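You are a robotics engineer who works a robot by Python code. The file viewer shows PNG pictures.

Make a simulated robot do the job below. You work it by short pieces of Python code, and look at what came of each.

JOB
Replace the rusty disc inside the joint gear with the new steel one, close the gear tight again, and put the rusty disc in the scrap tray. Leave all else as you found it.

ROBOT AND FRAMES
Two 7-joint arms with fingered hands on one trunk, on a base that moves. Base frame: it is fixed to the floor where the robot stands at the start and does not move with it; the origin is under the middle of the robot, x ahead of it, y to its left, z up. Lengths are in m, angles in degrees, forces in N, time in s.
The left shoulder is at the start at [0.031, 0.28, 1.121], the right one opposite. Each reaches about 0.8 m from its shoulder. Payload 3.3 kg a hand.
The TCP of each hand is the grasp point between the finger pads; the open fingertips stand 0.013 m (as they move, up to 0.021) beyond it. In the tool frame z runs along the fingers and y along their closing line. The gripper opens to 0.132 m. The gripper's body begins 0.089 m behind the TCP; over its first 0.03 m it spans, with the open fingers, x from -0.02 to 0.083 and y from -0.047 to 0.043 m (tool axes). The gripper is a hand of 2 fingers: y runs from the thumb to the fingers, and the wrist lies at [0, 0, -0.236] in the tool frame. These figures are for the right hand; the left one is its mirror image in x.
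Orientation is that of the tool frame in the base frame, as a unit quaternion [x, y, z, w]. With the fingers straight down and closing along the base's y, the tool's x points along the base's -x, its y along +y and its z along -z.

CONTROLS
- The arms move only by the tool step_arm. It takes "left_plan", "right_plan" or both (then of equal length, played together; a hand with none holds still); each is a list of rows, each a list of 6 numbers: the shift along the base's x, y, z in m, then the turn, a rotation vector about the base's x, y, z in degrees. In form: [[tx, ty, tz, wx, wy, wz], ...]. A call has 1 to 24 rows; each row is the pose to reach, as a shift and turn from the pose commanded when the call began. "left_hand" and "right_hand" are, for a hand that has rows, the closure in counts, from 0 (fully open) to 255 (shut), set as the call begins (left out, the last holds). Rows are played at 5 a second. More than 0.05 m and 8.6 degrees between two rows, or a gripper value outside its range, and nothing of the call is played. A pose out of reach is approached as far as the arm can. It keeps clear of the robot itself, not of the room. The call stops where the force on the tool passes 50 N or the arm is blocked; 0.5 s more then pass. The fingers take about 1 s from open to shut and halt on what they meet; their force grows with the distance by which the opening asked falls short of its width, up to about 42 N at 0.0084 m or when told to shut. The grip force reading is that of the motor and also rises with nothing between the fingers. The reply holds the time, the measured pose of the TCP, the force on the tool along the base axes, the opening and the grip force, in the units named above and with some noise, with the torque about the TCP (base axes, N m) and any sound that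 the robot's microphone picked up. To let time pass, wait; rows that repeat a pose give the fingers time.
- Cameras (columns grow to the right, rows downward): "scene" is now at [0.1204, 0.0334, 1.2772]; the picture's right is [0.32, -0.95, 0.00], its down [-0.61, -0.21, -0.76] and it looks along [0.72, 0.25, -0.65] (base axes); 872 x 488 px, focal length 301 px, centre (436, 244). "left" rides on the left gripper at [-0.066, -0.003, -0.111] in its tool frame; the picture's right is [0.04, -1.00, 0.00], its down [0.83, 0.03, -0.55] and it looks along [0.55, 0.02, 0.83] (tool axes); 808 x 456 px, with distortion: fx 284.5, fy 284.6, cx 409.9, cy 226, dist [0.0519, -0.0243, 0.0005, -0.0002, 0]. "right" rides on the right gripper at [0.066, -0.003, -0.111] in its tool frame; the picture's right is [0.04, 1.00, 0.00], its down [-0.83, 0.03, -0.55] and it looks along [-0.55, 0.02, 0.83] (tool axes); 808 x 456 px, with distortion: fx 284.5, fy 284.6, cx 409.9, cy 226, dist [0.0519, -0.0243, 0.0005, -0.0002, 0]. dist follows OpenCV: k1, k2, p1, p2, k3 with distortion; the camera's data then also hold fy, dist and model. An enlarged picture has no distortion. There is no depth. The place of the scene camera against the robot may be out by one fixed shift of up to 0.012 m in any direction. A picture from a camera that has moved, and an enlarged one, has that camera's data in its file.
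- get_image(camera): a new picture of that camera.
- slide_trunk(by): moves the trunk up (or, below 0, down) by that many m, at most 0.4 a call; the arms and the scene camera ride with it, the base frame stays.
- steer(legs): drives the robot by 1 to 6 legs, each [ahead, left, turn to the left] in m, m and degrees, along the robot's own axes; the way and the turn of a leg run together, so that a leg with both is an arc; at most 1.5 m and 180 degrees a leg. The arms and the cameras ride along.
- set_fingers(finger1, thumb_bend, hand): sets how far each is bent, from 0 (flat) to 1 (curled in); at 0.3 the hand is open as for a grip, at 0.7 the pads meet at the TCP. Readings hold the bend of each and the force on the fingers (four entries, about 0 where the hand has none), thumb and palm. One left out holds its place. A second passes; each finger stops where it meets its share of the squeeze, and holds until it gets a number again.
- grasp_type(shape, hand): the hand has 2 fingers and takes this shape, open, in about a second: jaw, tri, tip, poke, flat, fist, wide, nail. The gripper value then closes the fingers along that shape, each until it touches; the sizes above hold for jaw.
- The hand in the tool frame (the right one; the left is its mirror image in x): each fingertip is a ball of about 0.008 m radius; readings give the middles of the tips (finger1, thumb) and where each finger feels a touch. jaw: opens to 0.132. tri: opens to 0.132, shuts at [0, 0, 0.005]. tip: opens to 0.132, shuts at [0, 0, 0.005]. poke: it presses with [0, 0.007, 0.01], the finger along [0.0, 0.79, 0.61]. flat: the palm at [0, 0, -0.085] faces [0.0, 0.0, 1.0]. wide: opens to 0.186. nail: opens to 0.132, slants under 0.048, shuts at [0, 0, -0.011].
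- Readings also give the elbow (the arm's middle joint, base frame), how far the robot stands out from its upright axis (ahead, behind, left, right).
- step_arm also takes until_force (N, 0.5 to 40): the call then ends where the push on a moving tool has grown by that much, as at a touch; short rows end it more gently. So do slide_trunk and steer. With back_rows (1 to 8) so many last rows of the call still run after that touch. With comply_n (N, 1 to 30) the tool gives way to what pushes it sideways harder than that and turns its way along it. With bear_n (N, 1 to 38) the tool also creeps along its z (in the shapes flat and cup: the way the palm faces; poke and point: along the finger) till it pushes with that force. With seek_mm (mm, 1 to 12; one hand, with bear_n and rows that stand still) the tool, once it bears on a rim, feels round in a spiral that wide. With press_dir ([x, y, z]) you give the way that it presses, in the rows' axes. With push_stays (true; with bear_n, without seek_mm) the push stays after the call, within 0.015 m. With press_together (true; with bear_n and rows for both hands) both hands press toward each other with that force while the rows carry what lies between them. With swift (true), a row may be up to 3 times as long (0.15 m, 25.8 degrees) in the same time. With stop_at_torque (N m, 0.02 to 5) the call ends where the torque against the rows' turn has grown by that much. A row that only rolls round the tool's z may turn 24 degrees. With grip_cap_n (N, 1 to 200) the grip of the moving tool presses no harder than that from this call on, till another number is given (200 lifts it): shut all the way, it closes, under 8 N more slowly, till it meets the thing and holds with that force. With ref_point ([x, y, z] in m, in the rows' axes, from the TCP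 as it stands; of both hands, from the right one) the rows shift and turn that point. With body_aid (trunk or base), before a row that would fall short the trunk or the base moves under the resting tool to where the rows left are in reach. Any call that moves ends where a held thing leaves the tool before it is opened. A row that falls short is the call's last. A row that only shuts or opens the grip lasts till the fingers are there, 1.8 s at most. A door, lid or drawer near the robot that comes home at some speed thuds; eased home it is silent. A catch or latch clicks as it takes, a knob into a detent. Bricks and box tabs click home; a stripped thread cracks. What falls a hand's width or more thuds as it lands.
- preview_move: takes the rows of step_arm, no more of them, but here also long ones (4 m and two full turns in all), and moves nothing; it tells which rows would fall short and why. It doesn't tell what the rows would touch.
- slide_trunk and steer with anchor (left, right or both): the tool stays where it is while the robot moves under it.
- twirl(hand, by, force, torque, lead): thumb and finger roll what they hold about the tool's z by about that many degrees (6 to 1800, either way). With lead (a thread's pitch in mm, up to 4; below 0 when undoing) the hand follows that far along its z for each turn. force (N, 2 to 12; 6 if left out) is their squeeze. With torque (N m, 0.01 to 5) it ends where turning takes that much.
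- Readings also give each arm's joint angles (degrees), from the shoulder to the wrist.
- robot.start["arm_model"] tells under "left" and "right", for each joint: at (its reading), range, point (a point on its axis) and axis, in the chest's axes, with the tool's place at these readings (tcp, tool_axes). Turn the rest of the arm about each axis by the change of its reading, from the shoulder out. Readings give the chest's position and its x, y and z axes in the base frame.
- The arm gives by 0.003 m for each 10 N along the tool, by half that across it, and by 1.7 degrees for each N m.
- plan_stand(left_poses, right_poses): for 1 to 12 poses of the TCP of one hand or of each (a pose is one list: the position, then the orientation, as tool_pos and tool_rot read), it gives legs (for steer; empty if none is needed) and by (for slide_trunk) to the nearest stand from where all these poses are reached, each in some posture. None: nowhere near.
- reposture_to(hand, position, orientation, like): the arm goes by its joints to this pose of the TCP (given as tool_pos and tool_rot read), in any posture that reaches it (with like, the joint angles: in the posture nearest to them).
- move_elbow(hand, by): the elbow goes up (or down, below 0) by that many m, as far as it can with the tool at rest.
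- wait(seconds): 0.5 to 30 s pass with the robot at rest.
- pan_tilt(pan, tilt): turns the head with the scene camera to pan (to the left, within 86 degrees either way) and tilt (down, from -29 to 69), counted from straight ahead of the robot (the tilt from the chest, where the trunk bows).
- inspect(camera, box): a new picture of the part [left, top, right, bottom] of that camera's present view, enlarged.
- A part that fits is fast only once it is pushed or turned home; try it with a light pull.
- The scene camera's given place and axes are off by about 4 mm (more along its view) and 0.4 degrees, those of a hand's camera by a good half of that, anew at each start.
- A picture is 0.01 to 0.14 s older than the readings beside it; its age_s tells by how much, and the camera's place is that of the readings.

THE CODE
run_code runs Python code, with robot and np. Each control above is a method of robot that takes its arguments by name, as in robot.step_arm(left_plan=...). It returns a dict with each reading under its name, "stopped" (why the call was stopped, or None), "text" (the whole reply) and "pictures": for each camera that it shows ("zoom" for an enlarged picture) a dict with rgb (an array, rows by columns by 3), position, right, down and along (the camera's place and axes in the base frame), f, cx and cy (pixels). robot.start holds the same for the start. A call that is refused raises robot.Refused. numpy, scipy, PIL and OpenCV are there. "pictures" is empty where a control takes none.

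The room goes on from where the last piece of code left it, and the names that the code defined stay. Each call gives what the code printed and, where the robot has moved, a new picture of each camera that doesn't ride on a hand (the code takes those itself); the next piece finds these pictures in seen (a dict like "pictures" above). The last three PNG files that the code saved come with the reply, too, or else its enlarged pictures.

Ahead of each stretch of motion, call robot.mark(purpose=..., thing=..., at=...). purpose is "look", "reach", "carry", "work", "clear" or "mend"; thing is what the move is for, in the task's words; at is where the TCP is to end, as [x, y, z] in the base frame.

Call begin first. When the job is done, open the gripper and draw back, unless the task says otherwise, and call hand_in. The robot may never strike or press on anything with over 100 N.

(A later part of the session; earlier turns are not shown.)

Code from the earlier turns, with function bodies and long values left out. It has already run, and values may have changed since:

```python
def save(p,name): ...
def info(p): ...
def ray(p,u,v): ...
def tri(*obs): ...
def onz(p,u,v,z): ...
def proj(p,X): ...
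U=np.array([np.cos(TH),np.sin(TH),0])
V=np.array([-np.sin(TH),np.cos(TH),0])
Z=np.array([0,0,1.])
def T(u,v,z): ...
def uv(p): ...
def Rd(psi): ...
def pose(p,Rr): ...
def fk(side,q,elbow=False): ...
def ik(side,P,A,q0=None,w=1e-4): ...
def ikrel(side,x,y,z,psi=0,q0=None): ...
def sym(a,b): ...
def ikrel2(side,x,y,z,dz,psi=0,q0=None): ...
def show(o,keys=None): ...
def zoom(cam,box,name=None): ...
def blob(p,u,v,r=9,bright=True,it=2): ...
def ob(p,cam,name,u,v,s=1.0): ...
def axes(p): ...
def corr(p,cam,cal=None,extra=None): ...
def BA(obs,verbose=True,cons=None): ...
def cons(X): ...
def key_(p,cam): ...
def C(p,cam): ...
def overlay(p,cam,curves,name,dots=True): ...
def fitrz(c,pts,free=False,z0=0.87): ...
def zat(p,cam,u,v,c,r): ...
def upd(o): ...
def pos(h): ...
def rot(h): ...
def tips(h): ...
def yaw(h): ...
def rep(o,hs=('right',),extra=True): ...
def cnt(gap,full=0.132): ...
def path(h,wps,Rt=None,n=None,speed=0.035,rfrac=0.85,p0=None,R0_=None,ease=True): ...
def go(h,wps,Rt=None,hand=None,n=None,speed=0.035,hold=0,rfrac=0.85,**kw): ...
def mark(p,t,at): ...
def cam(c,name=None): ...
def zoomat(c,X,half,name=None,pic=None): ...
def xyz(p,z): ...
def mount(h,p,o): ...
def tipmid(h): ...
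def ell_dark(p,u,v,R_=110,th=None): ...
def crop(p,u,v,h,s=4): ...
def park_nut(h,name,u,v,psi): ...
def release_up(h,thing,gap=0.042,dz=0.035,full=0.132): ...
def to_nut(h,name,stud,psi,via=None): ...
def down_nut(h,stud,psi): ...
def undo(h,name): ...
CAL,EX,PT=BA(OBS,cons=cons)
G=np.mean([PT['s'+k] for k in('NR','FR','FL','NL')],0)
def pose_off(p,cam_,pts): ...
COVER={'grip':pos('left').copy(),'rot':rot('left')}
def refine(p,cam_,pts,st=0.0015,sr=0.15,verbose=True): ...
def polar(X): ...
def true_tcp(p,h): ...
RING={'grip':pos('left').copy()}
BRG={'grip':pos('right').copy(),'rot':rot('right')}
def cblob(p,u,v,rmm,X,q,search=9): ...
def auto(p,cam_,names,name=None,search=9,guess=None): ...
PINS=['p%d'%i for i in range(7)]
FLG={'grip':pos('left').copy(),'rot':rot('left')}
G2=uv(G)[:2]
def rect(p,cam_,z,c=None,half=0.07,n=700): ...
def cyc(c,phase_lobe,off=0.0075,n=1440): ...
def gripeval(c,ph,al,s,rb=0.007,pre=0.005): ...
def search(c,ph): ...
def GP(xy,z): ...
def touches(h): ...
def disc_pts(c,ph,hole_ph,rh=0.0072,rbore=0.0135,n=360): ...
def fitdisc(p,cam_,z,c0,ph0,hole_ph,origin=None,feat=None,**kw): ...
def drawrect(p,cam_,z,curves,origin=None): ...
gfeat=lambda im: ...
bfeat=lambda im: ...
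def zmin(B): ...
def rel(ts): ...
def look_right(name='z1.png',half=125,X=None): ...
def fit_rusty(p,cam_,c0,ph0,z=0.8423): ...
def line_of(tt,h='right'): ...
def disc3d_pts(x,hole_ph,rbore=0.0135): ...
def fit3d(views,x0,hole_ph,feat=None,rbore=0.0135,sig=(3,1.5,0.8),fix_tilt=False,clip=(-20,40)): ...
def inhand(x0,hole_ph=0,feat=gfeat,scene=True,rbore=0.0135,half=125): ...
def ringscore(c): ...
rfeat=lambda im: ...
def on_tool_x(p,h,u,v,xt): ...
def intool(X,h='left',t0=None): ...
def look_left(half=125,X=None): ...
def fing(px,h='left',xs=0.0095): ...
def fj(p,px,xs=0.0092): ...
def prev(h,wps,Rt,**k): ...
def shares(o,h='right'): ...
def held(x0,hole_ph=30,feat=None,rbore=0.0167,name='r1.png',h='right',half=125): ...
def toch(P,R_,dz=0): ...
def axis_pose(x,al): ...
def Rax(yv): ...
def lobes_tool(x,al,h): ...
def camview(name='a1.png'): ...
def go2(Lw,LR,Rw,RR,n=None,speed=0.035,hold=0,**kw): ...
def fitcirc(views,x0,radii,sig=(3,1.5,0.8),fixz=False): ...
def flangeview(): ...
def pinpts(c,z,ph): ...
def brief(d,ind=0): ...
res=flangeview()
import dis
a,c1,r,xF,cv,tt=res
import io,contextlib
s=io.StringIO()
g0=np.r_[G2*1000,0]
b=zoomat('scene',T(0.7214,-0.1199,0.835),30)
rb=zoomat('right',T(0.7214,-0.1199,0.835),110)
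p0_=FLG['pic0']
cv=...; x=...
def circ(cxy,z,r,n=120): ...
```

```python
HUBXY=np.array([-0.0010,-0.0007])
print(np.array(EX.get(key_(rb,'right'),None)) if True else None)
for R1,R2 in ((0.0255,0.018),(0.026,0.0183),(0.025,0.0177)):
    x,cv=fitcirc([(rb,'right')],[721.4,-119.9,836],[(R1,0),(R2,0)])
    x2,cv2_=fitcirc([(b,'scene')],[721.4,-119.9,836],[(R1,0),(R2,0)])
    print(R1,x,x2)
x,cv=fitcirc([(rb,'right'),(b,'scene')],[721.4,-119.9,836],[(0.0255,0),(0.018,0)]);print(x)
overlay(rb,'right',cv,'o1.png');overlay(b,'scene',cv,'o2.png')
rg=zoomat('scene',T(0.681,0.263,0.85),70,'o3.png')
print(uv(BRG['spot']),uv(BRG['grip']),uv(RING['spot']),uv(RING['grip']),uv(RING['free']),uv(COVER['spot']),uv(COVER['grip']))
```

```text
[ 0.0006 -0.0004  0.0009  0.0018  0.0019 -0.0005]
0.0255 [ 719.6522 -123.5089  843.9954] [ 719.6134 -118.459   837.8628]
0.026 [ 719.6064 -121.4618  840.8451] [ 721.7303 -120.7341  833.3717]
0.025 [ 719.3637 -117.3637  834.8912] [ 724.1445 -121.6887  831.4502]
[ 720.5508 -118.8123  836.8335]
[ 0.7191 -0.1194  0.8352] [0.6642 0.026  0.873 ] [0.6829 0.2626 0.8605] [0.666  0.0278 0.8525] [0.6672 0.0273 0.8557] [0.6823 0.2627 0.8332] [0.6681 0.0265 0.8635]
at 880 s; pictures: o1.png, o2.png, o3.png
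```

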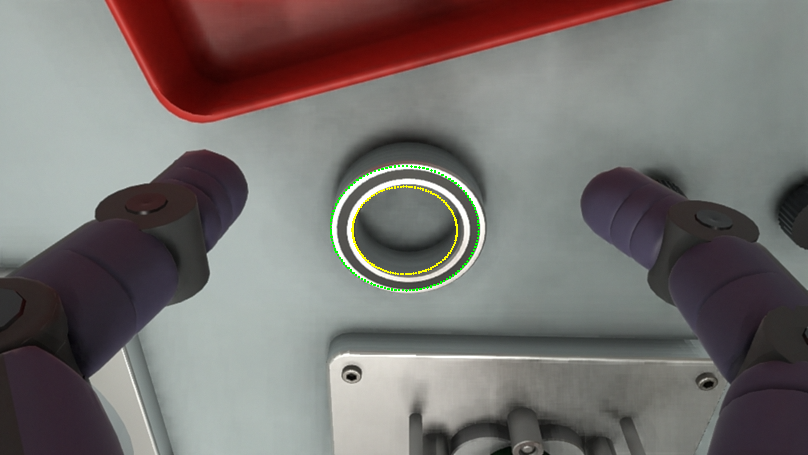

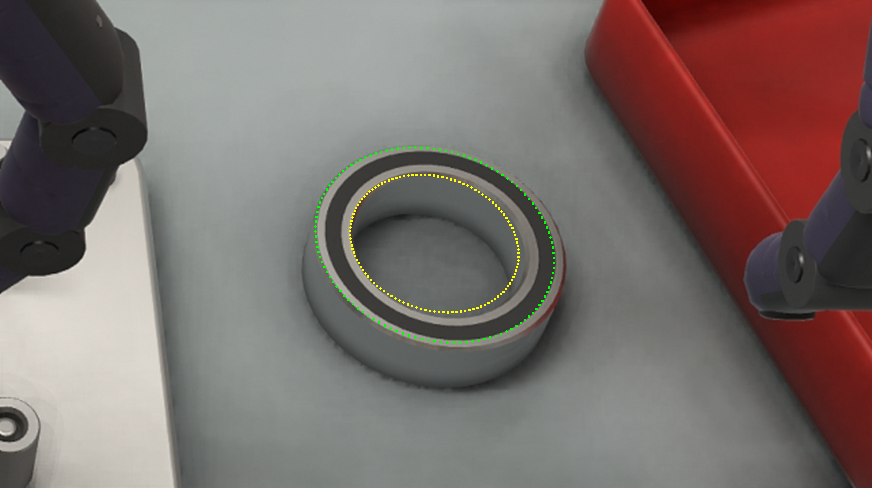

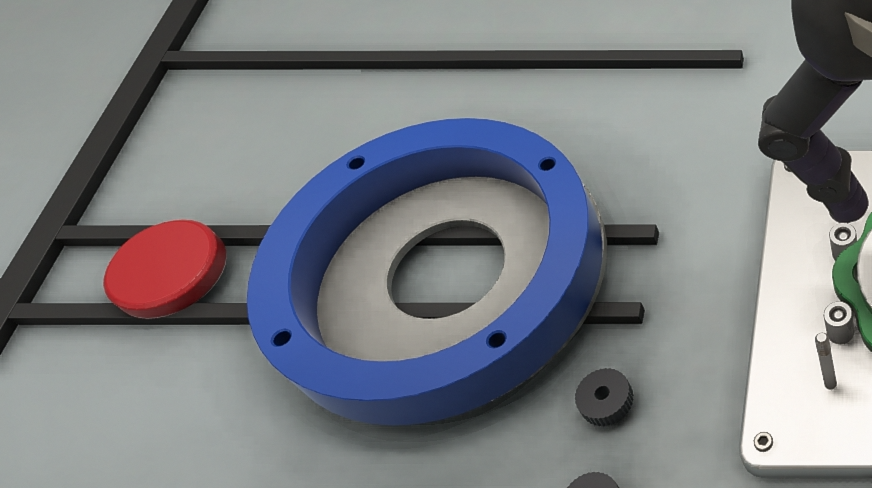

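```python
x,cv=fitcirc([(rb,'right')],[719.6,-119.7,835.8],[(0.0268,0),(0.019,0)],fixz=True);print(x)
mark('reach','bearing',T(0.7191,-0.1194,0.8355))
go2([T(0.674,0.12,0.918),T(0.6825,0.2626,0.915)],Rd(197),[T(0.7195,-0.132,0.885),T(0.7191,-0.1194,0.857)],Rd(107),speed=0.03)
rb=zoomat('right',T(0.7196,-0.1197,0.835),140,'o1.png')
x,cv=fitcirc([(rb,'right')],[719.6,-119.7,835.8],[(0.0268,0),(0.019,0)],fixz=True);print(x)
overlay(rb,'right',cv,'o1.png')
```

```text
[ 719.4515 -118.1323  835.8   ]
t 883.9 stopped: None
  > left joints allow a turn about the tool's z of: [250.0, -90.0]
  > right joints allow a turn about the tool's z of: [190.0, -170.0]
  > stops so far: 2, the hardest at 76 N
  left uvz [0.6825 0.2618 0.9138] yaw -163.1 zaxis [ 0.005  0.003 -1.   ] F [0.4, -0.3, -0.1] Tq [-0.01, 0.01, -0.02] gap 0.0546 grip 0.0 [0.0, 0.0, 0.0, 0.1, 0.0, 0.0]
    tips [[0.0002, 0.0354, 0.0059], [-0.0004, -0.0362, 0.0043]] q [124.9, 28.3, -117.9, 109.3, -69.9, 22.2, 77.9]
  right uvz [ 0.7199 -0.118   0.8566] yaw 107.4 zaxis [ 0.004 -0.005 -1.   ] F [0.2, 0.1, -0.2] Tq [-0.02, -0.01, 0.02] gap 0.0743 grip 0.1 [0.0, 0.1, 0.1, 0.0, 0.0, 0.0]
    tips [[0.0005, 0.045, 0.0053], [-0.0001, -0.0449, 0.0048]] q [115.9, 9.7, -122.3, 92.2, -61.2, 21.5, -8.6]
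[ 719.2047 -119.2905  835.8   ]
at 884 s; pictures: scene, o1.png
```

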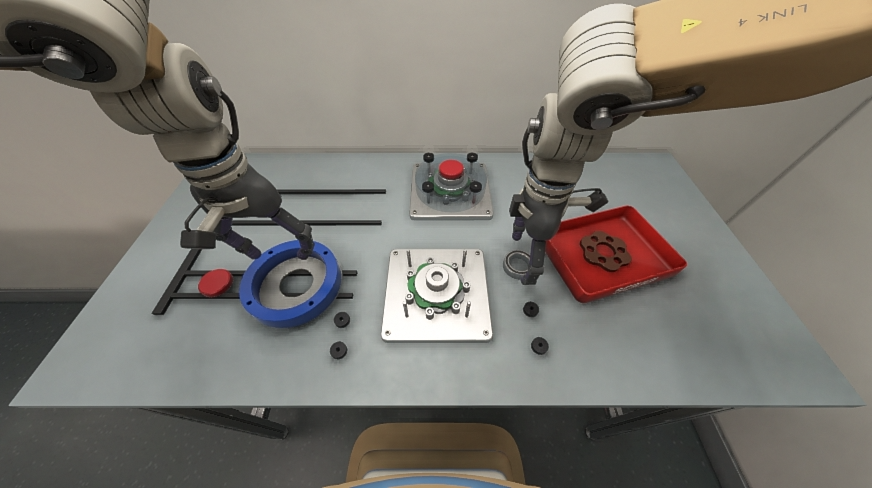

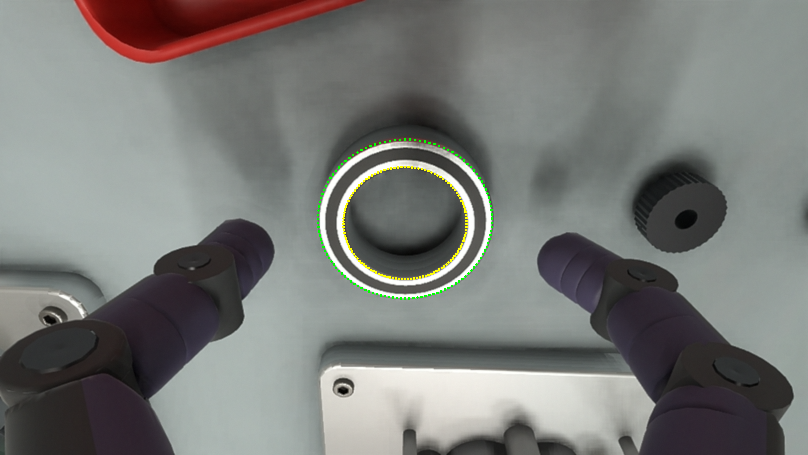

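```python
tg=T(0.7192,-0.1193,0.8355)
mark('reach','bearing',tg)
go('right',[tg],Rd(107),hand=cnt(0.068),speed=0.012,until_force=8)
o=robot.step_arm(right_plan=[[0]*6]*3,right_hand=cnt(0.040),grip_cap_n=15); rep(o,('right',))
rb=zoomat('right',pos('right'),150,'o1.png')
x,cv=fitcirc([(rb,'right')],[719.6,-119.7,835.8],[(0.0268,0),(0.019,0)],fixz=True);print(x)
overlay(rb,'right',cv,'o1.png')
```

```text
t 885.1 stopped: None
  > right joints allow a turn about the tool's z of: [190.0, -170.0]
  > stops so far: 2, the hardest at 76 N
  right uvz [ 0.7175 -0.1193  0.8358] yaw 106.8 zaxis [ 0.002  0.004 -1.   ] F [0.5, 0.3, 0.5] Tq [0.01, -0.01, 0.02] gap 0.0674 grip 0.1 [0.0, 0.0, 0.0, 0.0, 0.0, 0.1]
    tips [[-0.0001, 0.0422, 0.0048], [0.0, -0.0431, 0.0038]] q [113.0, 10.1, -123.1, 92.1, -59.7, 18.8, -8.3]
t 886.9 stopped: None
  > left_mean force: [-0.13, 0.14, 0.05]
  > right_mean force: [0.28, 0.14, -0.04]
  > right_touch: [[-0.0003, 0.0271, 0.0053], [-0.0008, -0.027, 0.0043]]
  > right joints allow a turn about the tool's z of: [190.0, -170.0]
  > stops so far: 2, the hardest at 76 N
  right uvz [ 0.7178 -0.1197  0.8361] yaw 106.8 zaxis [ 0.004  0.005 -1.   ] F [0.1, 0.5, 0.2] Tq [0.0, 0.04, 0.0] gap 0.0488 grip 14.7 [14.0, 0.0, 0.0, 0.0, 14.0, 0.1]
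    tips [[0.0001, 0.0326, 0.0049], [0.0002, -0.0315, 0.0035]] q [113.0, 10.2, -123.1, 92.1, -59.7, 18.8, -8.4]
[ 717.2108 -118.9921  835.8   ]
at 887 s; pictures: scene, o1.png
```

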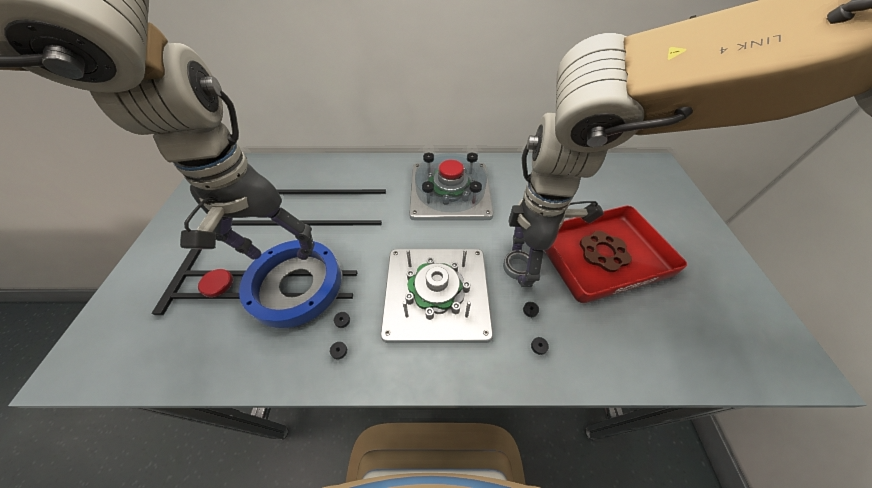

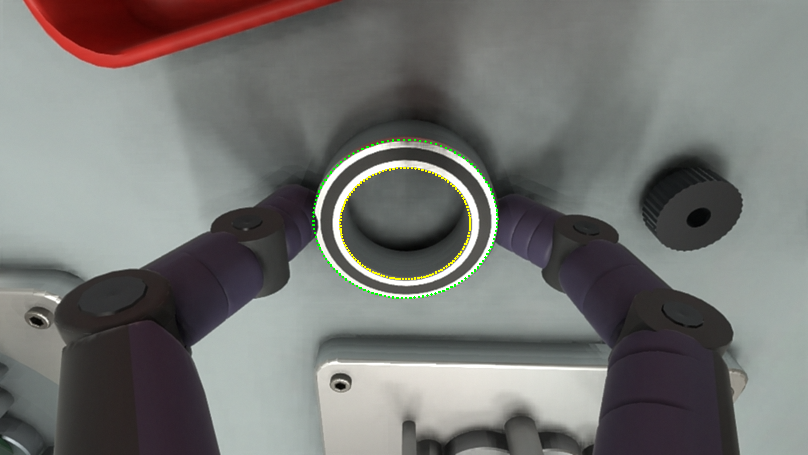

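```python
p=uv(pos('right'))
mark('carry','bearing',T(0.6645,0.025,0.875))
go('right',[T(p[0],p[1]+0.002,0.86),T(0.705,-0.09,0.90),T(0.675,-0.01,0.908),T(0.6645,0.025,0.899)],Rd(107),speed=0.025)
rb=look_right('z1.png',150)
print(type(rb))
```

```text
t 889.7 stopped: None
  > right_touch: [[0.0002, 0.0273, 0.0051], [-0.0006, -0.0273, 0.0046]]
  > right joints allow a turn about the tool's z of: [170.0, -70.0]
  > stops so far: 2, the hardest at 76 N
  right uvz [0.6647 0.0252 0.8994] yaw 106.8 zaxis [-0.007 -0.    -1.   ] F [-0.5, 0.0, -1.8] Tq [-0.02, -0.02, 0.01] gap 0.0488 grip 15.2 [13.9, 0.0, 0.0, 0.1, 13.9, 0.0]
    tips [[0.0001, 0.0326, 0.0049], [0.0002, -0.0315, 0.0035]] q [119.7, -11.5, -111.5, 83.2, -65.8, 29.6, 6.4]
refine right [0.7 0.3 1.2] [ 0.    0.   -0.01] res 0.96
{'sNR': 0.5, 'sFR': 1.6, 'sFL': 1.6, 'p0': 1.2, 'p1': 0.6, 'p2': 0.6, 'p3': 0.4}
true tcp [-0.001  -0.0008  0.9006]
<class 'tuple'>
at 890 s; pictures: scene, 1066_zoom.png
```

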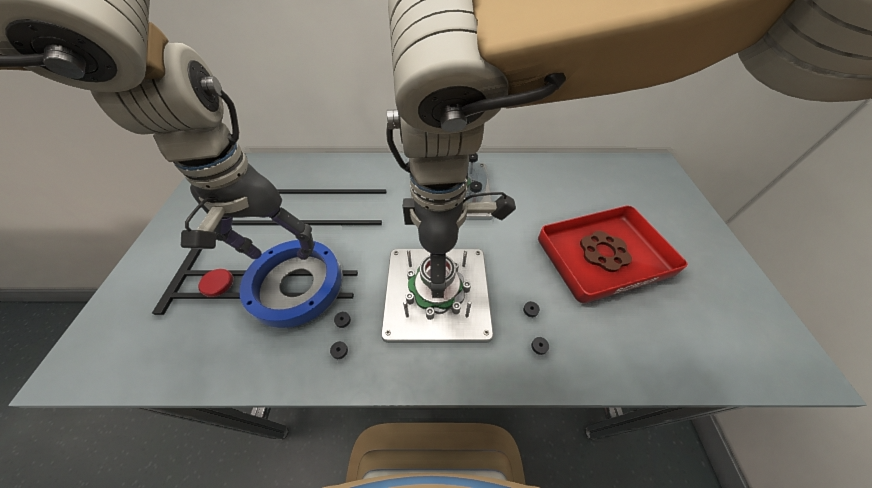

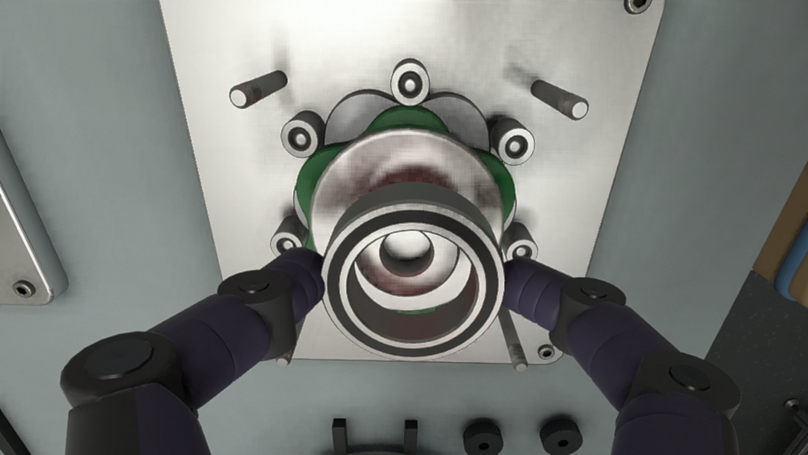

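```python
pr=rb[0]
x,cv=fitcirc([(pr,'right')],g0+[-1.6,-0.1,900.3],[(0.0268,0),(0.019,0)],fixz=True);print('bearing',x-g0)
x1,_=fitcirc([(pr,'right')],g0+[-1.6,-0.1,900.3],[(0.0268,0),(0.019,0)]);print('bearing free z',x1-g0)
c1=zoomat('scene',xyz(G,0.88),42)
auto(c1,'scene',['sNR','sNL','sFR','sFL']+PINS,search=12)
xs,cs=fitcirc([(c1,'scene')],g0+[-1.6,-0.1,900.3],[(0.0268,0),(0.019,0)],fixz=True);print('bearing scene',xs-g0)
hubc=[circ(HUBXY,0.8785,0.0165),circ(HUBXY,0.8785,0.009),circ(HUBXY,0.860,0.035)]
overlay(pr,'right',list(cv)+hubc,'o1.png'); overlay(c1,'scene',list(cv)+hubc,'o2.png')
```

```text
bearing [ -2.0938   0.2565 900.3   ]
bearing free z [ -2.0865   0.3794 900.0254]
refine scene [ 0.6  0.1 -1. ] [-0.03 -0.04 -0.04] res 2.16
{'sNR': 0.7, 'sNL': 2.1, 'sFR': 2.0, 'sFL': 2.1, 'p1': 1.6, 'p2': 1.1, 'p3': 1.2, 'p4': 1.5, 'p5': 1.2, 'p6': 1.1}
bearing scene [ -1.4206  -0.8317 900.3   ]
at 890 s; pictures: o1.png, o2.png
```

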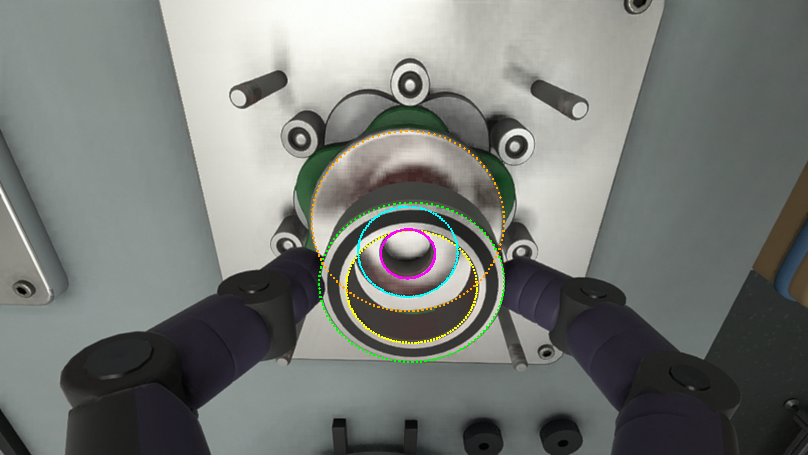

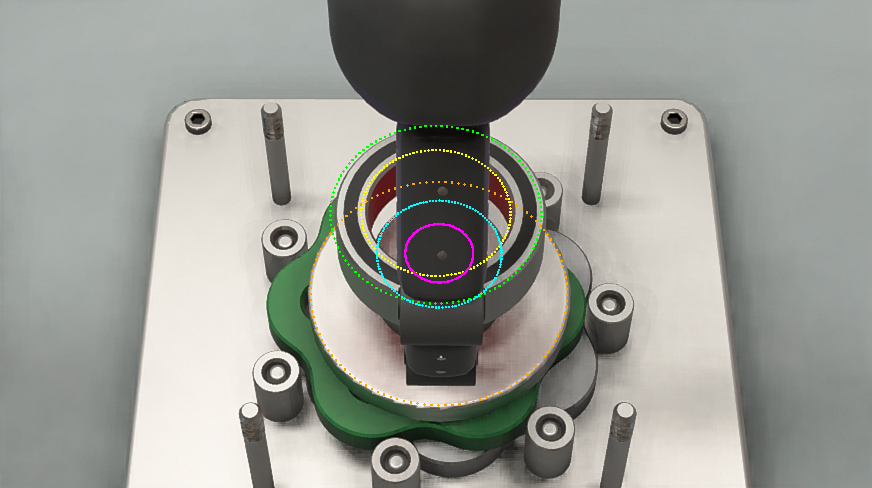

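```python
p0=pos('right').copy()
mark('carry','bearing',p0+0.0015*U-0.0255*Z)
rows=[];n=15
for i in range(1,n+1):
    d=0.0015*U*min(1,i/2)-0.028*Z*i/n
    rows.append([*d,0,0,0])
o=robot.step_arm(right_plan=rows,until_force=5); rep(o,('right',))
pr=look_right('z1.png',150)[0]
zt=pos('right')[2]*1000
x,cv=fitcirc([(pr,'right')],g0+[-1.0,-0.7,zt-0.5],[(0.0265,0),(0.0188,0)],fixz=True);print('bearing',x-g0)
c1=zoomat('scene',xyz(G,0.87),42)
```

```text
t 893.5 stopped: stopped in row 15 (right hand): the force on the tool changed by as much as was asked; the commanded pose now lies on the row's line, as far along as the tool got
  > right_touch: [[-0.0004, 0.0265, 0.0049], [-0.0003, -0.0269, 0.004]]
  > right joints allow a turn about the tool's z of: [170.0, -70.0]
  > stops so far: 2, the hardest at 76 N
  > stopped in row 15 (right hand): the force on the tool changed by as much as was asked; the commanded pose now lies on the row's line, as far along as the tool got
  right uvz [0.6669 0.0264 0.8726] yaw 106.8 zaxis [-0.006  0.001 -1.   ] F [0.4, 0.1, 0.6] Tq [0.02, -0.07, -0.02] gap 0.0487 grip 15.2 [14.0, 0.1, 0.0, 0.1, 14.3, 0.1]
    tips [[0.0001, 0.0326, 0.0049], [0.0002, -0.0315, 0.0035]] q [116.1, -12.0, -113.3, 82.8, -64.3, 26.2, 6.5]
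refine right [ 0.4 -0.3  0.1] [ 0.06  0.01 -0.03] res 0.84
{'sNR': 0.4, 'sFR': 0.9, 'p1': 0.6, 'p2': 0.4, 'p3': 0.2, 'p6': 0.5}
true tcp [ 0.0011 -0.0001  0.8728]
bearing [ -0.5297   0.0841 872.1   ]
at 894 s; pictures: scene, 1072_zoom.png, 1074_zoom.png
```

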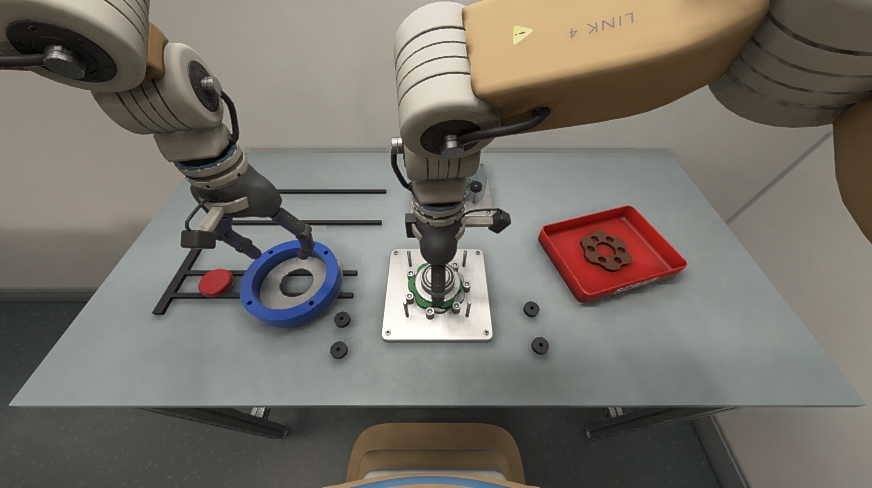

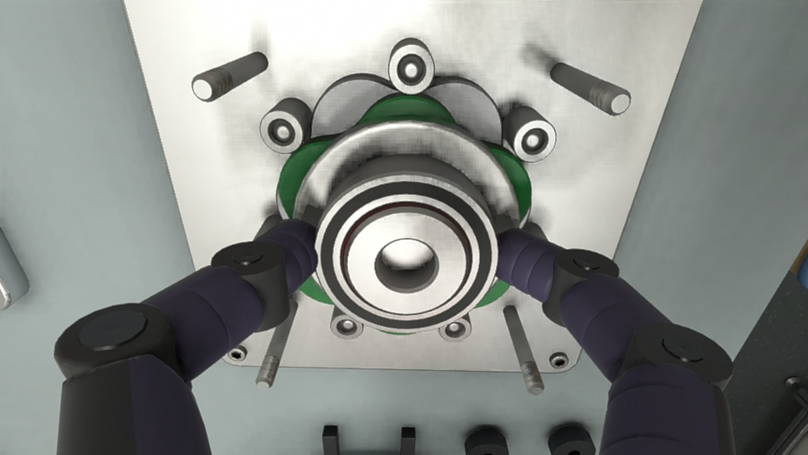

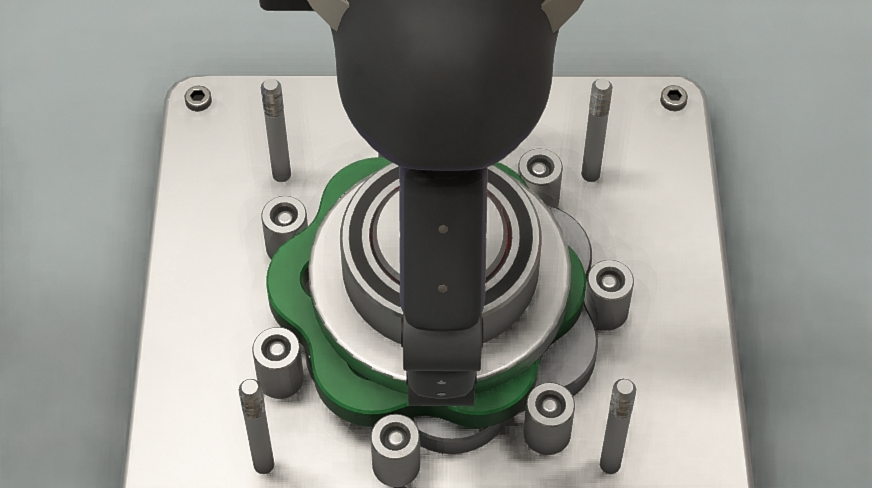

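```python
mark('clear','bearing',T(0.655,-0.17,0.905))
o=robot.step_arm(right_plan=[[0]*6]*2,right_hand=cnt(0.070)); rep(o,('right',))
p=uv(pos('right'))
go('right',[T(p[0],p[1]-0.001,0.90),T(0.663,-0.03,0.915),T(0.655,-0.17,0.905)],Rd(107),speed=0.03)
c1=zoomat('scene',xyz(G,0.87),42)
auto(c1,'scene',['sNR','sNL','sFR','sFL']+PINS,search=12)
r=zoomat('right',xyz(G,0.862),52)
auto(r,'right',['sNR','sNL','sFR','sFL']+PINS,search=14)
for vw in ([(c1,'scene')],[(c1,'scene'),(r,'right')]):
    x,cv=fitcirc(vw,g0+[-0.5,-0.5,873.5],[(0.0262,0),(0.0188,0)]);print('bearing',x-g0)
    x,cv2_=fitcirc(vw,g0+[-0.5,-0.5,878.5],[(0.0165,0),(0.009,0)]);print('hub',x-g0)
overlay(r,'right',list(cv)+list(cv2_),'o1.png'); overlay(c1,'scene',list(cv)+list(cv2_),'o2.png')
la=cam('left','o3.png')
```

```text
t 894.6 stopped: None
  > left_mean force: [-0.21, -0.04, -0.31]
  > right_mean force: [0.32, 0.0, 0.08]
  > right joints allow a turn about the tool's z of: [170.0, -70.0]
  > stops so far: 2, the hardest at 76 N
  right uvz [0.6668 0.0263 0.8724] yaw 106.8 zaxis [-0.007  0.002 -1.   ] F [0.4, 0.4, 0.1] Tq [0.0, 0.01, 0.03] gap 0.0697 grip 0.0 [0.1, 0.0, 0.0, 0.0, 0.0, 0.0]
    tips [[0.0005, 0.0428, 0.0055], [0.0006, -0.0441, 0.0037]] q [116.1, -12.0, -113.3, 82.8, -64.3, 26.3, 6.5]
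t 897.1 stopped: None
  > right joints allow a turn about the tool's z of: [170.0, -170.0]
  > stops so far: 2, the hardest at 76 N
  right uvz [ 0.6533 -0.1721  0.9035] yaw 106.8 zaxis [-0.002 -0.004 -1.   ] F [0.6, -0.2, -0.3] Tq [-0.02, -0.02, -0.01] gap 0.0697 grip 0.0 [0.0, 0.1, 0.1, 0.1, 0.0, 0.0]
    tips [[0.0005, 0.0428, 0.0055], [0.0006, -0.0441, 0.0037]] q [124.0, 25.3, -115.6, 116.2, -67.7, 20.3, -1.1]
refine scene [-0.5 -0.   0.2] [-0.   -0.1  -0.04] res 1.56
{'sNR': 1.0, 'sNL': 1.8, 'p0': 0.5, 'p1': 0.2, 'p2': 0.3, 'p3': 0.5, 'p4': 0.8, 'p5': 0.8, 'p6': 0.5}
refine right [ 0.2 -0.1  0.8] [0.05 0.01 0.02] res 0.48
{'p0': 0.6, 'p1': 0.5, 'p2': 0.5, 'p3': 0.4}
bearing [  6.9883  -0.0358 863.0473]
hub [ -6.6118  -0.7889 887.5309]
bearing [ -0.7499  -0.9578 876.3354]
hub [ -0.6539  -0.7584 878.4531]
at 897 s; pictures: scene, o1.png, o2.png, o3.png
```

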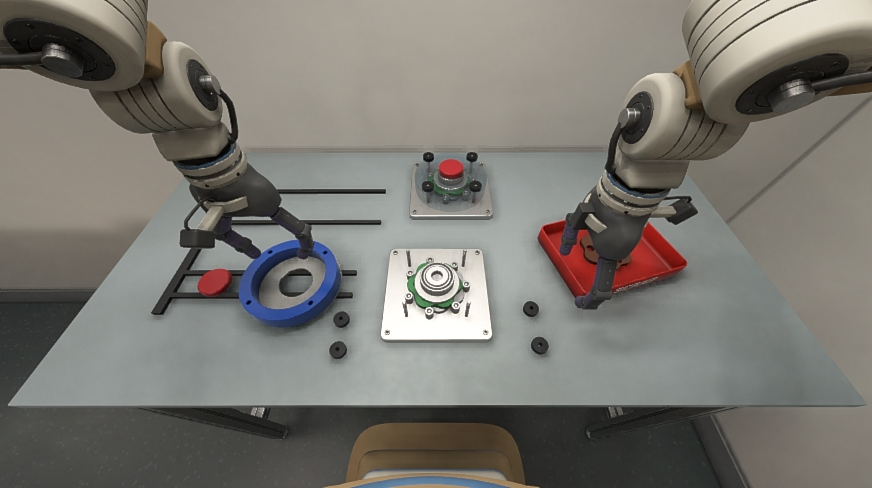

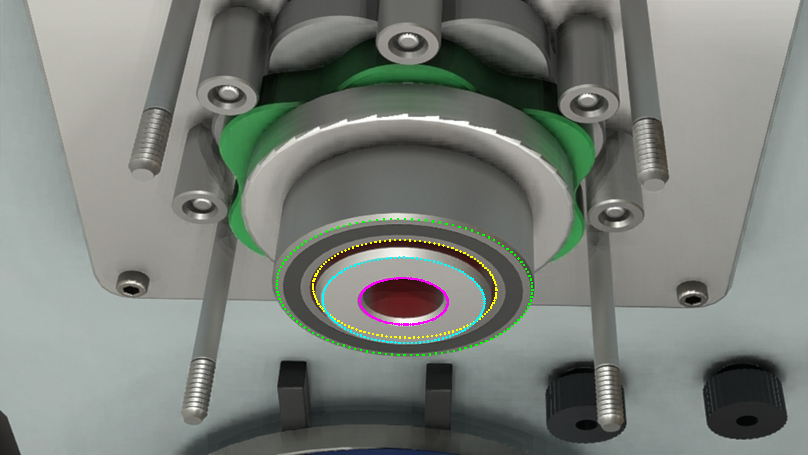

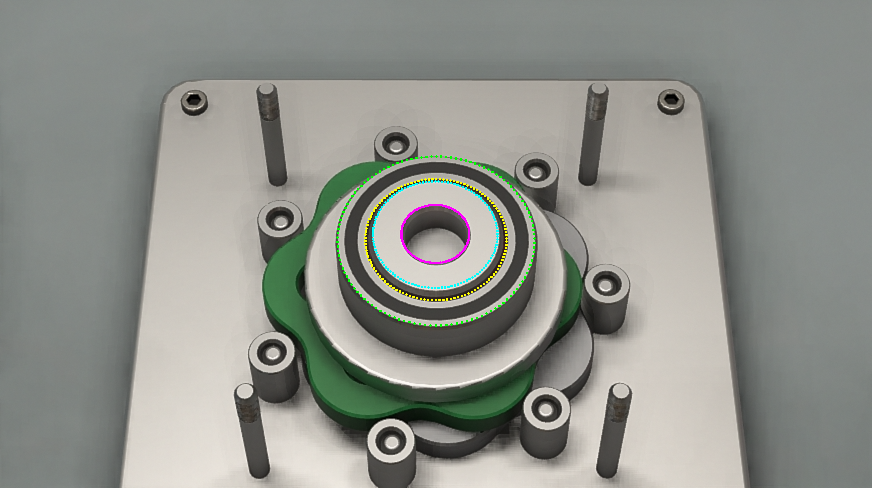

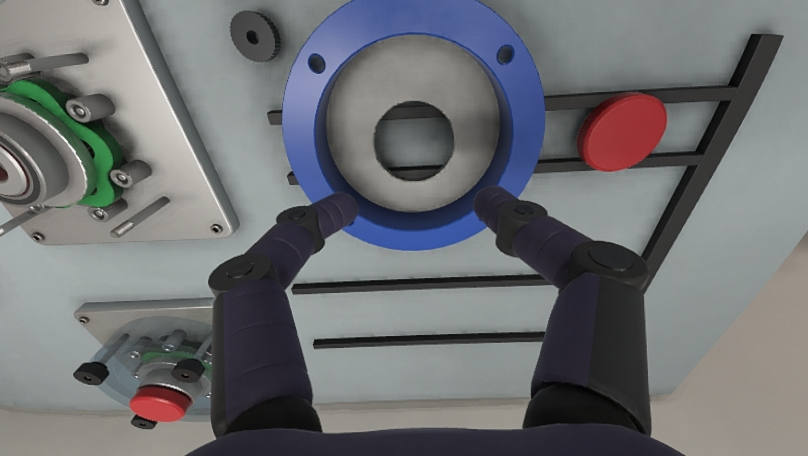

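```python
mark('reach','blue ring',T(0.6825,0.2626,0.85))
o=robot.grasp_type(shape='wide',hand='left'); rep(o,('left',))
la=cam('left')
rg=zoomat('scene',T(0.681,0.263,0.85),62)
def ringpts(x,parts=('out','in','holes'),RO=0.075,RI=0.0555,RH=0.0661,rh=0.0042):
    # x=[u,v,z mm, phase deg, tilt_u deg (z rises with u), tilt_v deg]
    c=np.array(x[:3])/1000; out=[]
    tu,tv=(np.tan(np.radians(x[4])),np.tan(np.radians(x[5]))) if len(x)>4 else (0,0)
    def W(du,dv): return np.outer(c[0]+du,U)+np.outer(c[1]+dv,V)+np.outer(c[2]+tu*du+tv*dv,Z)
    t=np.linspace(0,2*np.pi,160,endpoint=False); th=np.linspace(0,2*np.pi,30,endpoint=False)
    if 'out' in parts: out.append(W(RO*np.cos(t),RO*np.sin(t)))
    if 'in' in parts: out.append(W(RI*np.cos(t),RI*np.sin(t)))
    if 'holes' in parts:
        for k in range(4):
            a_=np.radians(x[3]+90*k)
            out.append(W(RH*np.cos(a_)+rh*np.cos(th),RH*np.sin(a_)+rh*np.sin(th)))
    return out
x0=[681,263,862,45]
overlay(la,'left',ringpts(x0),'o1.png'); overlay(rg,'scene',ringpts(x0),'o2.png')
print({k:uv(PT[k]) for k in ['sNR','sFR','sNL','sFL']})
```

```text
t 898.0 stopped: None
  > stops so far: 2, the hardest at 76 N
  left uvz [0.6825 0.2615 0.9139] yaw -163.1 zaxis [ 0.005  0.003 -1.   ] F [0.0, 0.3, -0.5] Tq [0.01, 0.02, 0.0] gap 0.157 grip 0.0 [0.0, 0.0, 0.1, 0.0, 0.1, 0.0]
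    tips [[-0.0001, 0.1006, -0.0119], [-0.0005, -0.0977, -0.0105]] q [125.0, 28.3, -117.9, 109.3, -70.0, 22.4, 77.8]
{'sNR': array([ 0.6199, -0.0208,  0.8787]), 'sFR': array([ 0.7132, -0.0203,  0.8788]), 'sNL': array([0.6193, 0.0727, 0.8787]), 'sFL': array([0.7129, 0.0733, 0.8786])}
at 898 s; pictures: scene, o1.png, o2.png
```

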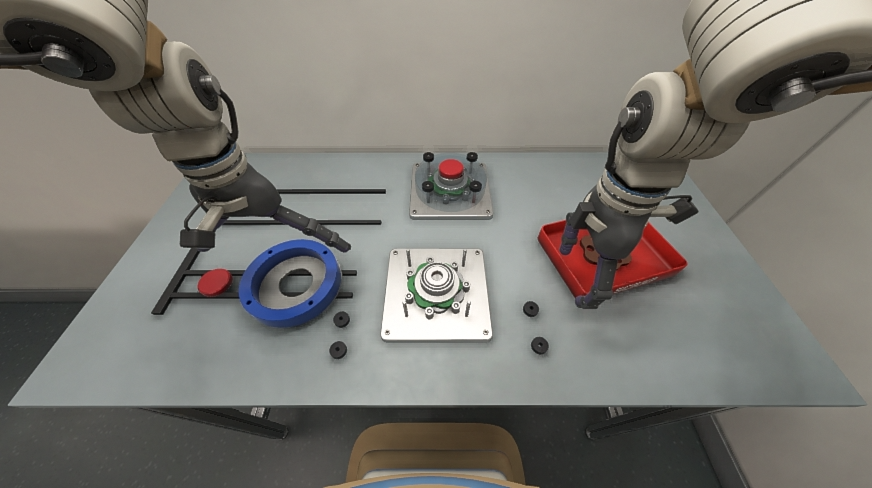

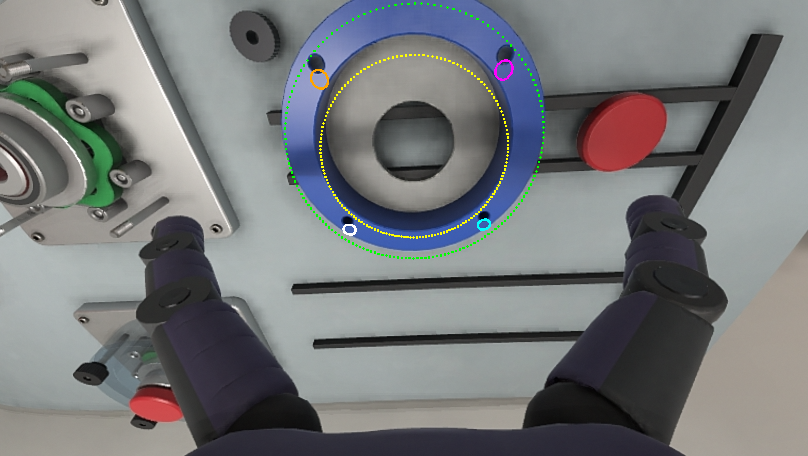

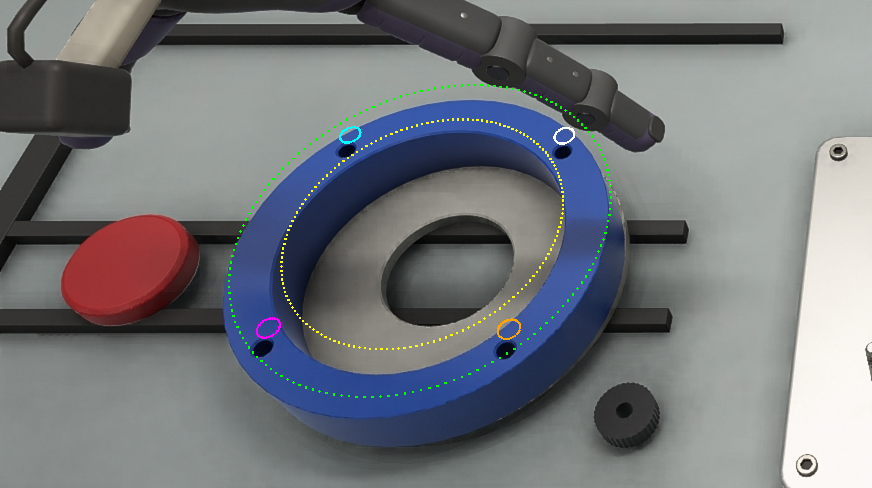

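```python
import cv2
from scipy.optimize import minimize
from scipy.ndimage import map_coordinates
def gradimg(p,s):
    im=cv2.GaussianBlur(np.asarray(p['rgb']).astype(np.float32),(0,0),s)
    gx=cv2.Sobel(im,cv2.CV_32F,1,0)/8; gy=cv2.Sobel(im,cv2.CV_32F,0,1)/8
    return gx*s,gy*s
def fitgen(views,fn,x0,steps,sig=(5,2.5,1.2),clip=18,free=None,w=None):
    x=np.array(x0,float); steps=np.array(steps,float)
    free=np.nonzero(steps>0)[0]
    for s in sig:
        GI=[(C(p,c),*gradimg(p,s)) for p,c in views]
        def score(y):
            xx=x.copy(); xx[free]=y; tot=0
            cs=fn(xx)
            for q,gx,gy in GI:
                H,W=gx.shape[:2]
                for i,cv_ in enumerate(cs):
                    px=proj(q,cv_); t=np.roll(px,-1,0)-np.roll(px,1,0); t/=np.linalg.norm(t,axis=1)[:,None]+1e-9
                    ok=(px[:,0]>1)&(px[:,0]<W-2)&(px[:,1]>1)&(px[:,1]<H-2)
                    mx=px[:,0].astype(np.float32)[None];my=px[:,1].astype(np.float32)[None]
                    ax=cv2.remap(gx,mx,my,cv2.INTER_LINEAR)[0];ay=cv2.remap(gy,mx,my,cv2.INTER_LINEAR)[0]
                    g=np.linalg.norm(ax*t[:,1:2]-ay*t[:,0:1],axis=1)
                    tot+=(clip*np.tanh(g/clip)*ok).sum()*(1 if w is None else w[i])
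            return -tot
        y0=x[free]; sim=np.vstack([y0,y0+np.diag(steps[free]*s/2.5)])
        r_=minimize(score,y0,method='Nelder-Mead',options=dict(initial_simplex=sim,xatol=0.02,fatol=1e-2,maxiter=1500))
        x[free]=r_.x
    return x
fn=lambda x: ringpts(x[:6],RO=x[6]/1000,RI=x[7]/1000,RH=x[8]/1000,rh=x[9]/1000)
for vw in ([(la,'left')],[(rg,'scene')],[(la,'left'),(rg,'scene')]):
    xr=fitgen(vw,fn,[673,263,862,45,0,0,75,56.5,66.1,3.8],[2,2,2,1,0,0,0,1,0,.3])
    print(xr.round(2))
xr=fitgen(vw,fn,xr,[2,2,2,1,1,1,.5,.5,.5,.3],sig=(2,1));print(xr.round(2))
overlay(la,'left',fn(xr),'o1.png'); overlay(rg,'scene',fn(xr),'o2.png')
```

```text
[673.79 262.16 860.38  44.78   0.     0.    75.    57.78  66.1    4.06]
[672.95 262.66 861.66  44.87   0.     0.    75.    57.18  66.1    3.52]
[673.34 262.62 861.27  44.95   0.     0.    75.    57.3   66.1    3.77]
[673.12 262.52 861.58  44.88   0.27  -0.04  74.74  57.16  65.89   3.8 ]
at 898 s; pictures: o1.png, o2.png
```

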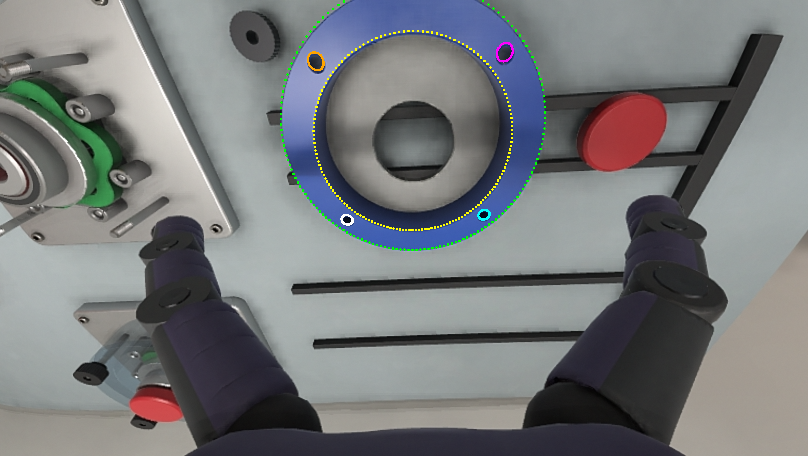

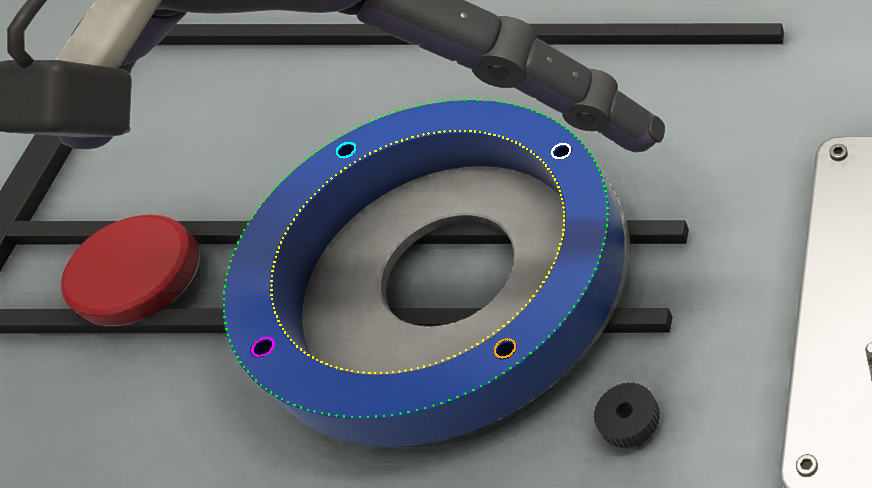

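```python
tg=T(0.6737,0.2623,0.8485)
mark('reach','blue ring',tg)
go('left',[T(0.6745,0.2623,0.885),tg],Rd(197),hand=cnt(0.168,0.186),speed=0.014)
la=cam('left')
fr=lambda x: ringpts(x[:6],RO=0.0748,RI=0.0572,RH=0.066,rh=0.0038)
xr=fitgen([(la,'left')],fr,[673.3,262.6,861,45,0,0],[2,2,2,1,0,0]);print(xr.round(2))
overlay(la,'left',fr(xr),'o1.png')
rg=zoomat('scene',T(0.675,0.263,0.85),70,'o2.png')
```

```text
t 900.0 stopped: None
  > left joints allow a turn about the tool's z of: [250.0, -90.0]
  > stops so far: 2, the hardest at 76 N
  left uvz [0.6741 0.2615 0.8493] yaw -163.1 zaxis [ 0.005  0.003 -1.   ] F [0.0, 0.2, -0.1] Tq [-0.02, -0.01, 0.0] gap 0.1677 grip 0.0 [0.0, 0.1, 0.0, 0.0, 0.0, 0.0]
    tips [[0.0001, 0.0914, -0.0057], [-0.0003, -0.0913, -0.0072]] q [115.9, 28.6, -119.9, 111.4, -66.0, 12.0, 79.8]
[672.35 261.8  861.9   44.76   0.     0.  ]
at 900 s; pictures: scene, o1.png, o2.png
```

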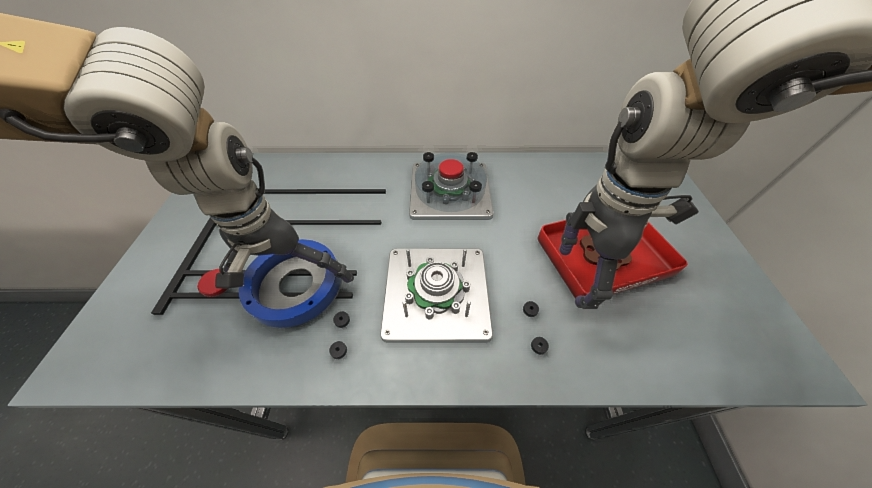

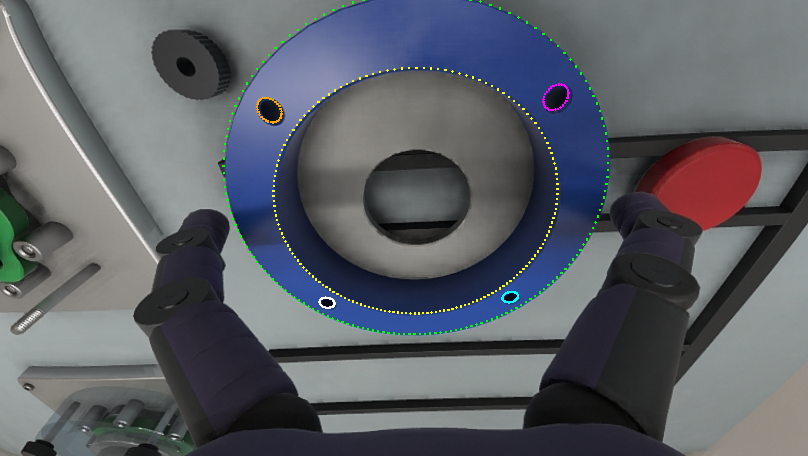

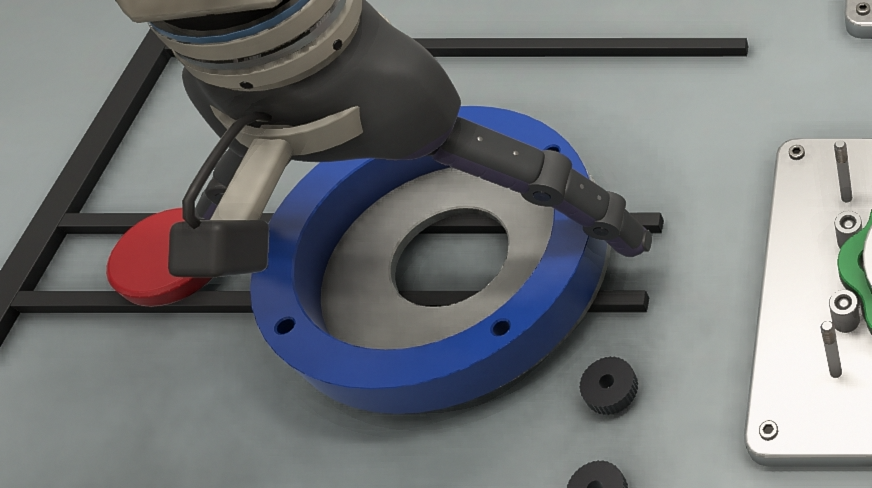

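```python
d=-0.0017*U-0.0025*Z
o=robot.step_arm(left_plan=[[*d,0,0,0]]*2,left_hand=cnt(0.158,0.186)); rep(o,('left',))
o=robot.step_arm(left_plan=[[0]*6]*4,left_hand=cnt(0.140,0.186),grip_cap_n=27); rep(o,('left',))
la=cam('left')
xr=fitgen([(la,'left')],fr,[672.5,262,861.9,45,0,0],[2,2,2,1,0,0]);print(xr.round(2))
overlay(la,'left',fr(xr),'o1.png')
```

```text
t 900.9 stopped: None
  > left joints allow a turn about the tool's z of: [260.0, -90.0]
  > stops so far: 2, the hardest at 76 N
  left uvz [0.6714 0.2607 0.8461] yaw -163.1 zaxis [ 0.005  0.003 -1.   ] F [0.2, -0.6, 0.5] Tq [-0.01, 0.03, -0.01] gap 0.1577 grip 0.1 [0.1, 0.0, 0.0, 0.0, 0.1, 0.0]
    tips [[-0.0003, 0.0865, -0.002], [0.0001, -0.0876, -0.0037]] q [115.6, 28.7, -119.9, 111.8, -65.8, 11.5, 80.1]
t 902.2 stopped: None
  > left_mean force: [-0.24, -0.8, 1.62]
  > left_touch: [[0.0008, 0.074, -0.0159], [0.0013, -0.0749, -0.0149]]
  > right_mean force: [0.02, -0.09, 0.15]
  > left joints allow a turn about the tool's z of: [260.0, -90.0]
  > stops so far: 2, the hardest at 76 N
  left uvz [0.6712 0.2605 0.8465] yaw -163.0 zaxis [ 0.009  0.007 -1.   ] F [-0.7, -1.5, 2.1] Tq [0.1, 0.01, -0.02] gap 0.1501 grip 26.6 [32.0, 0.0, 0.0, 0.1, 31.0, 0.0]
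    tips [[-0.0004, 0.0791, 0.0002], [0.0001, -0.0824, -0.0015]] q [115.6, 28.6, -119.9, 111.8, -65.9, 11.5, 80.2]
[673.77 262.13 860.44  44.86   0.     0.  ]
at 902 s; pictures: scene, o1.png
```

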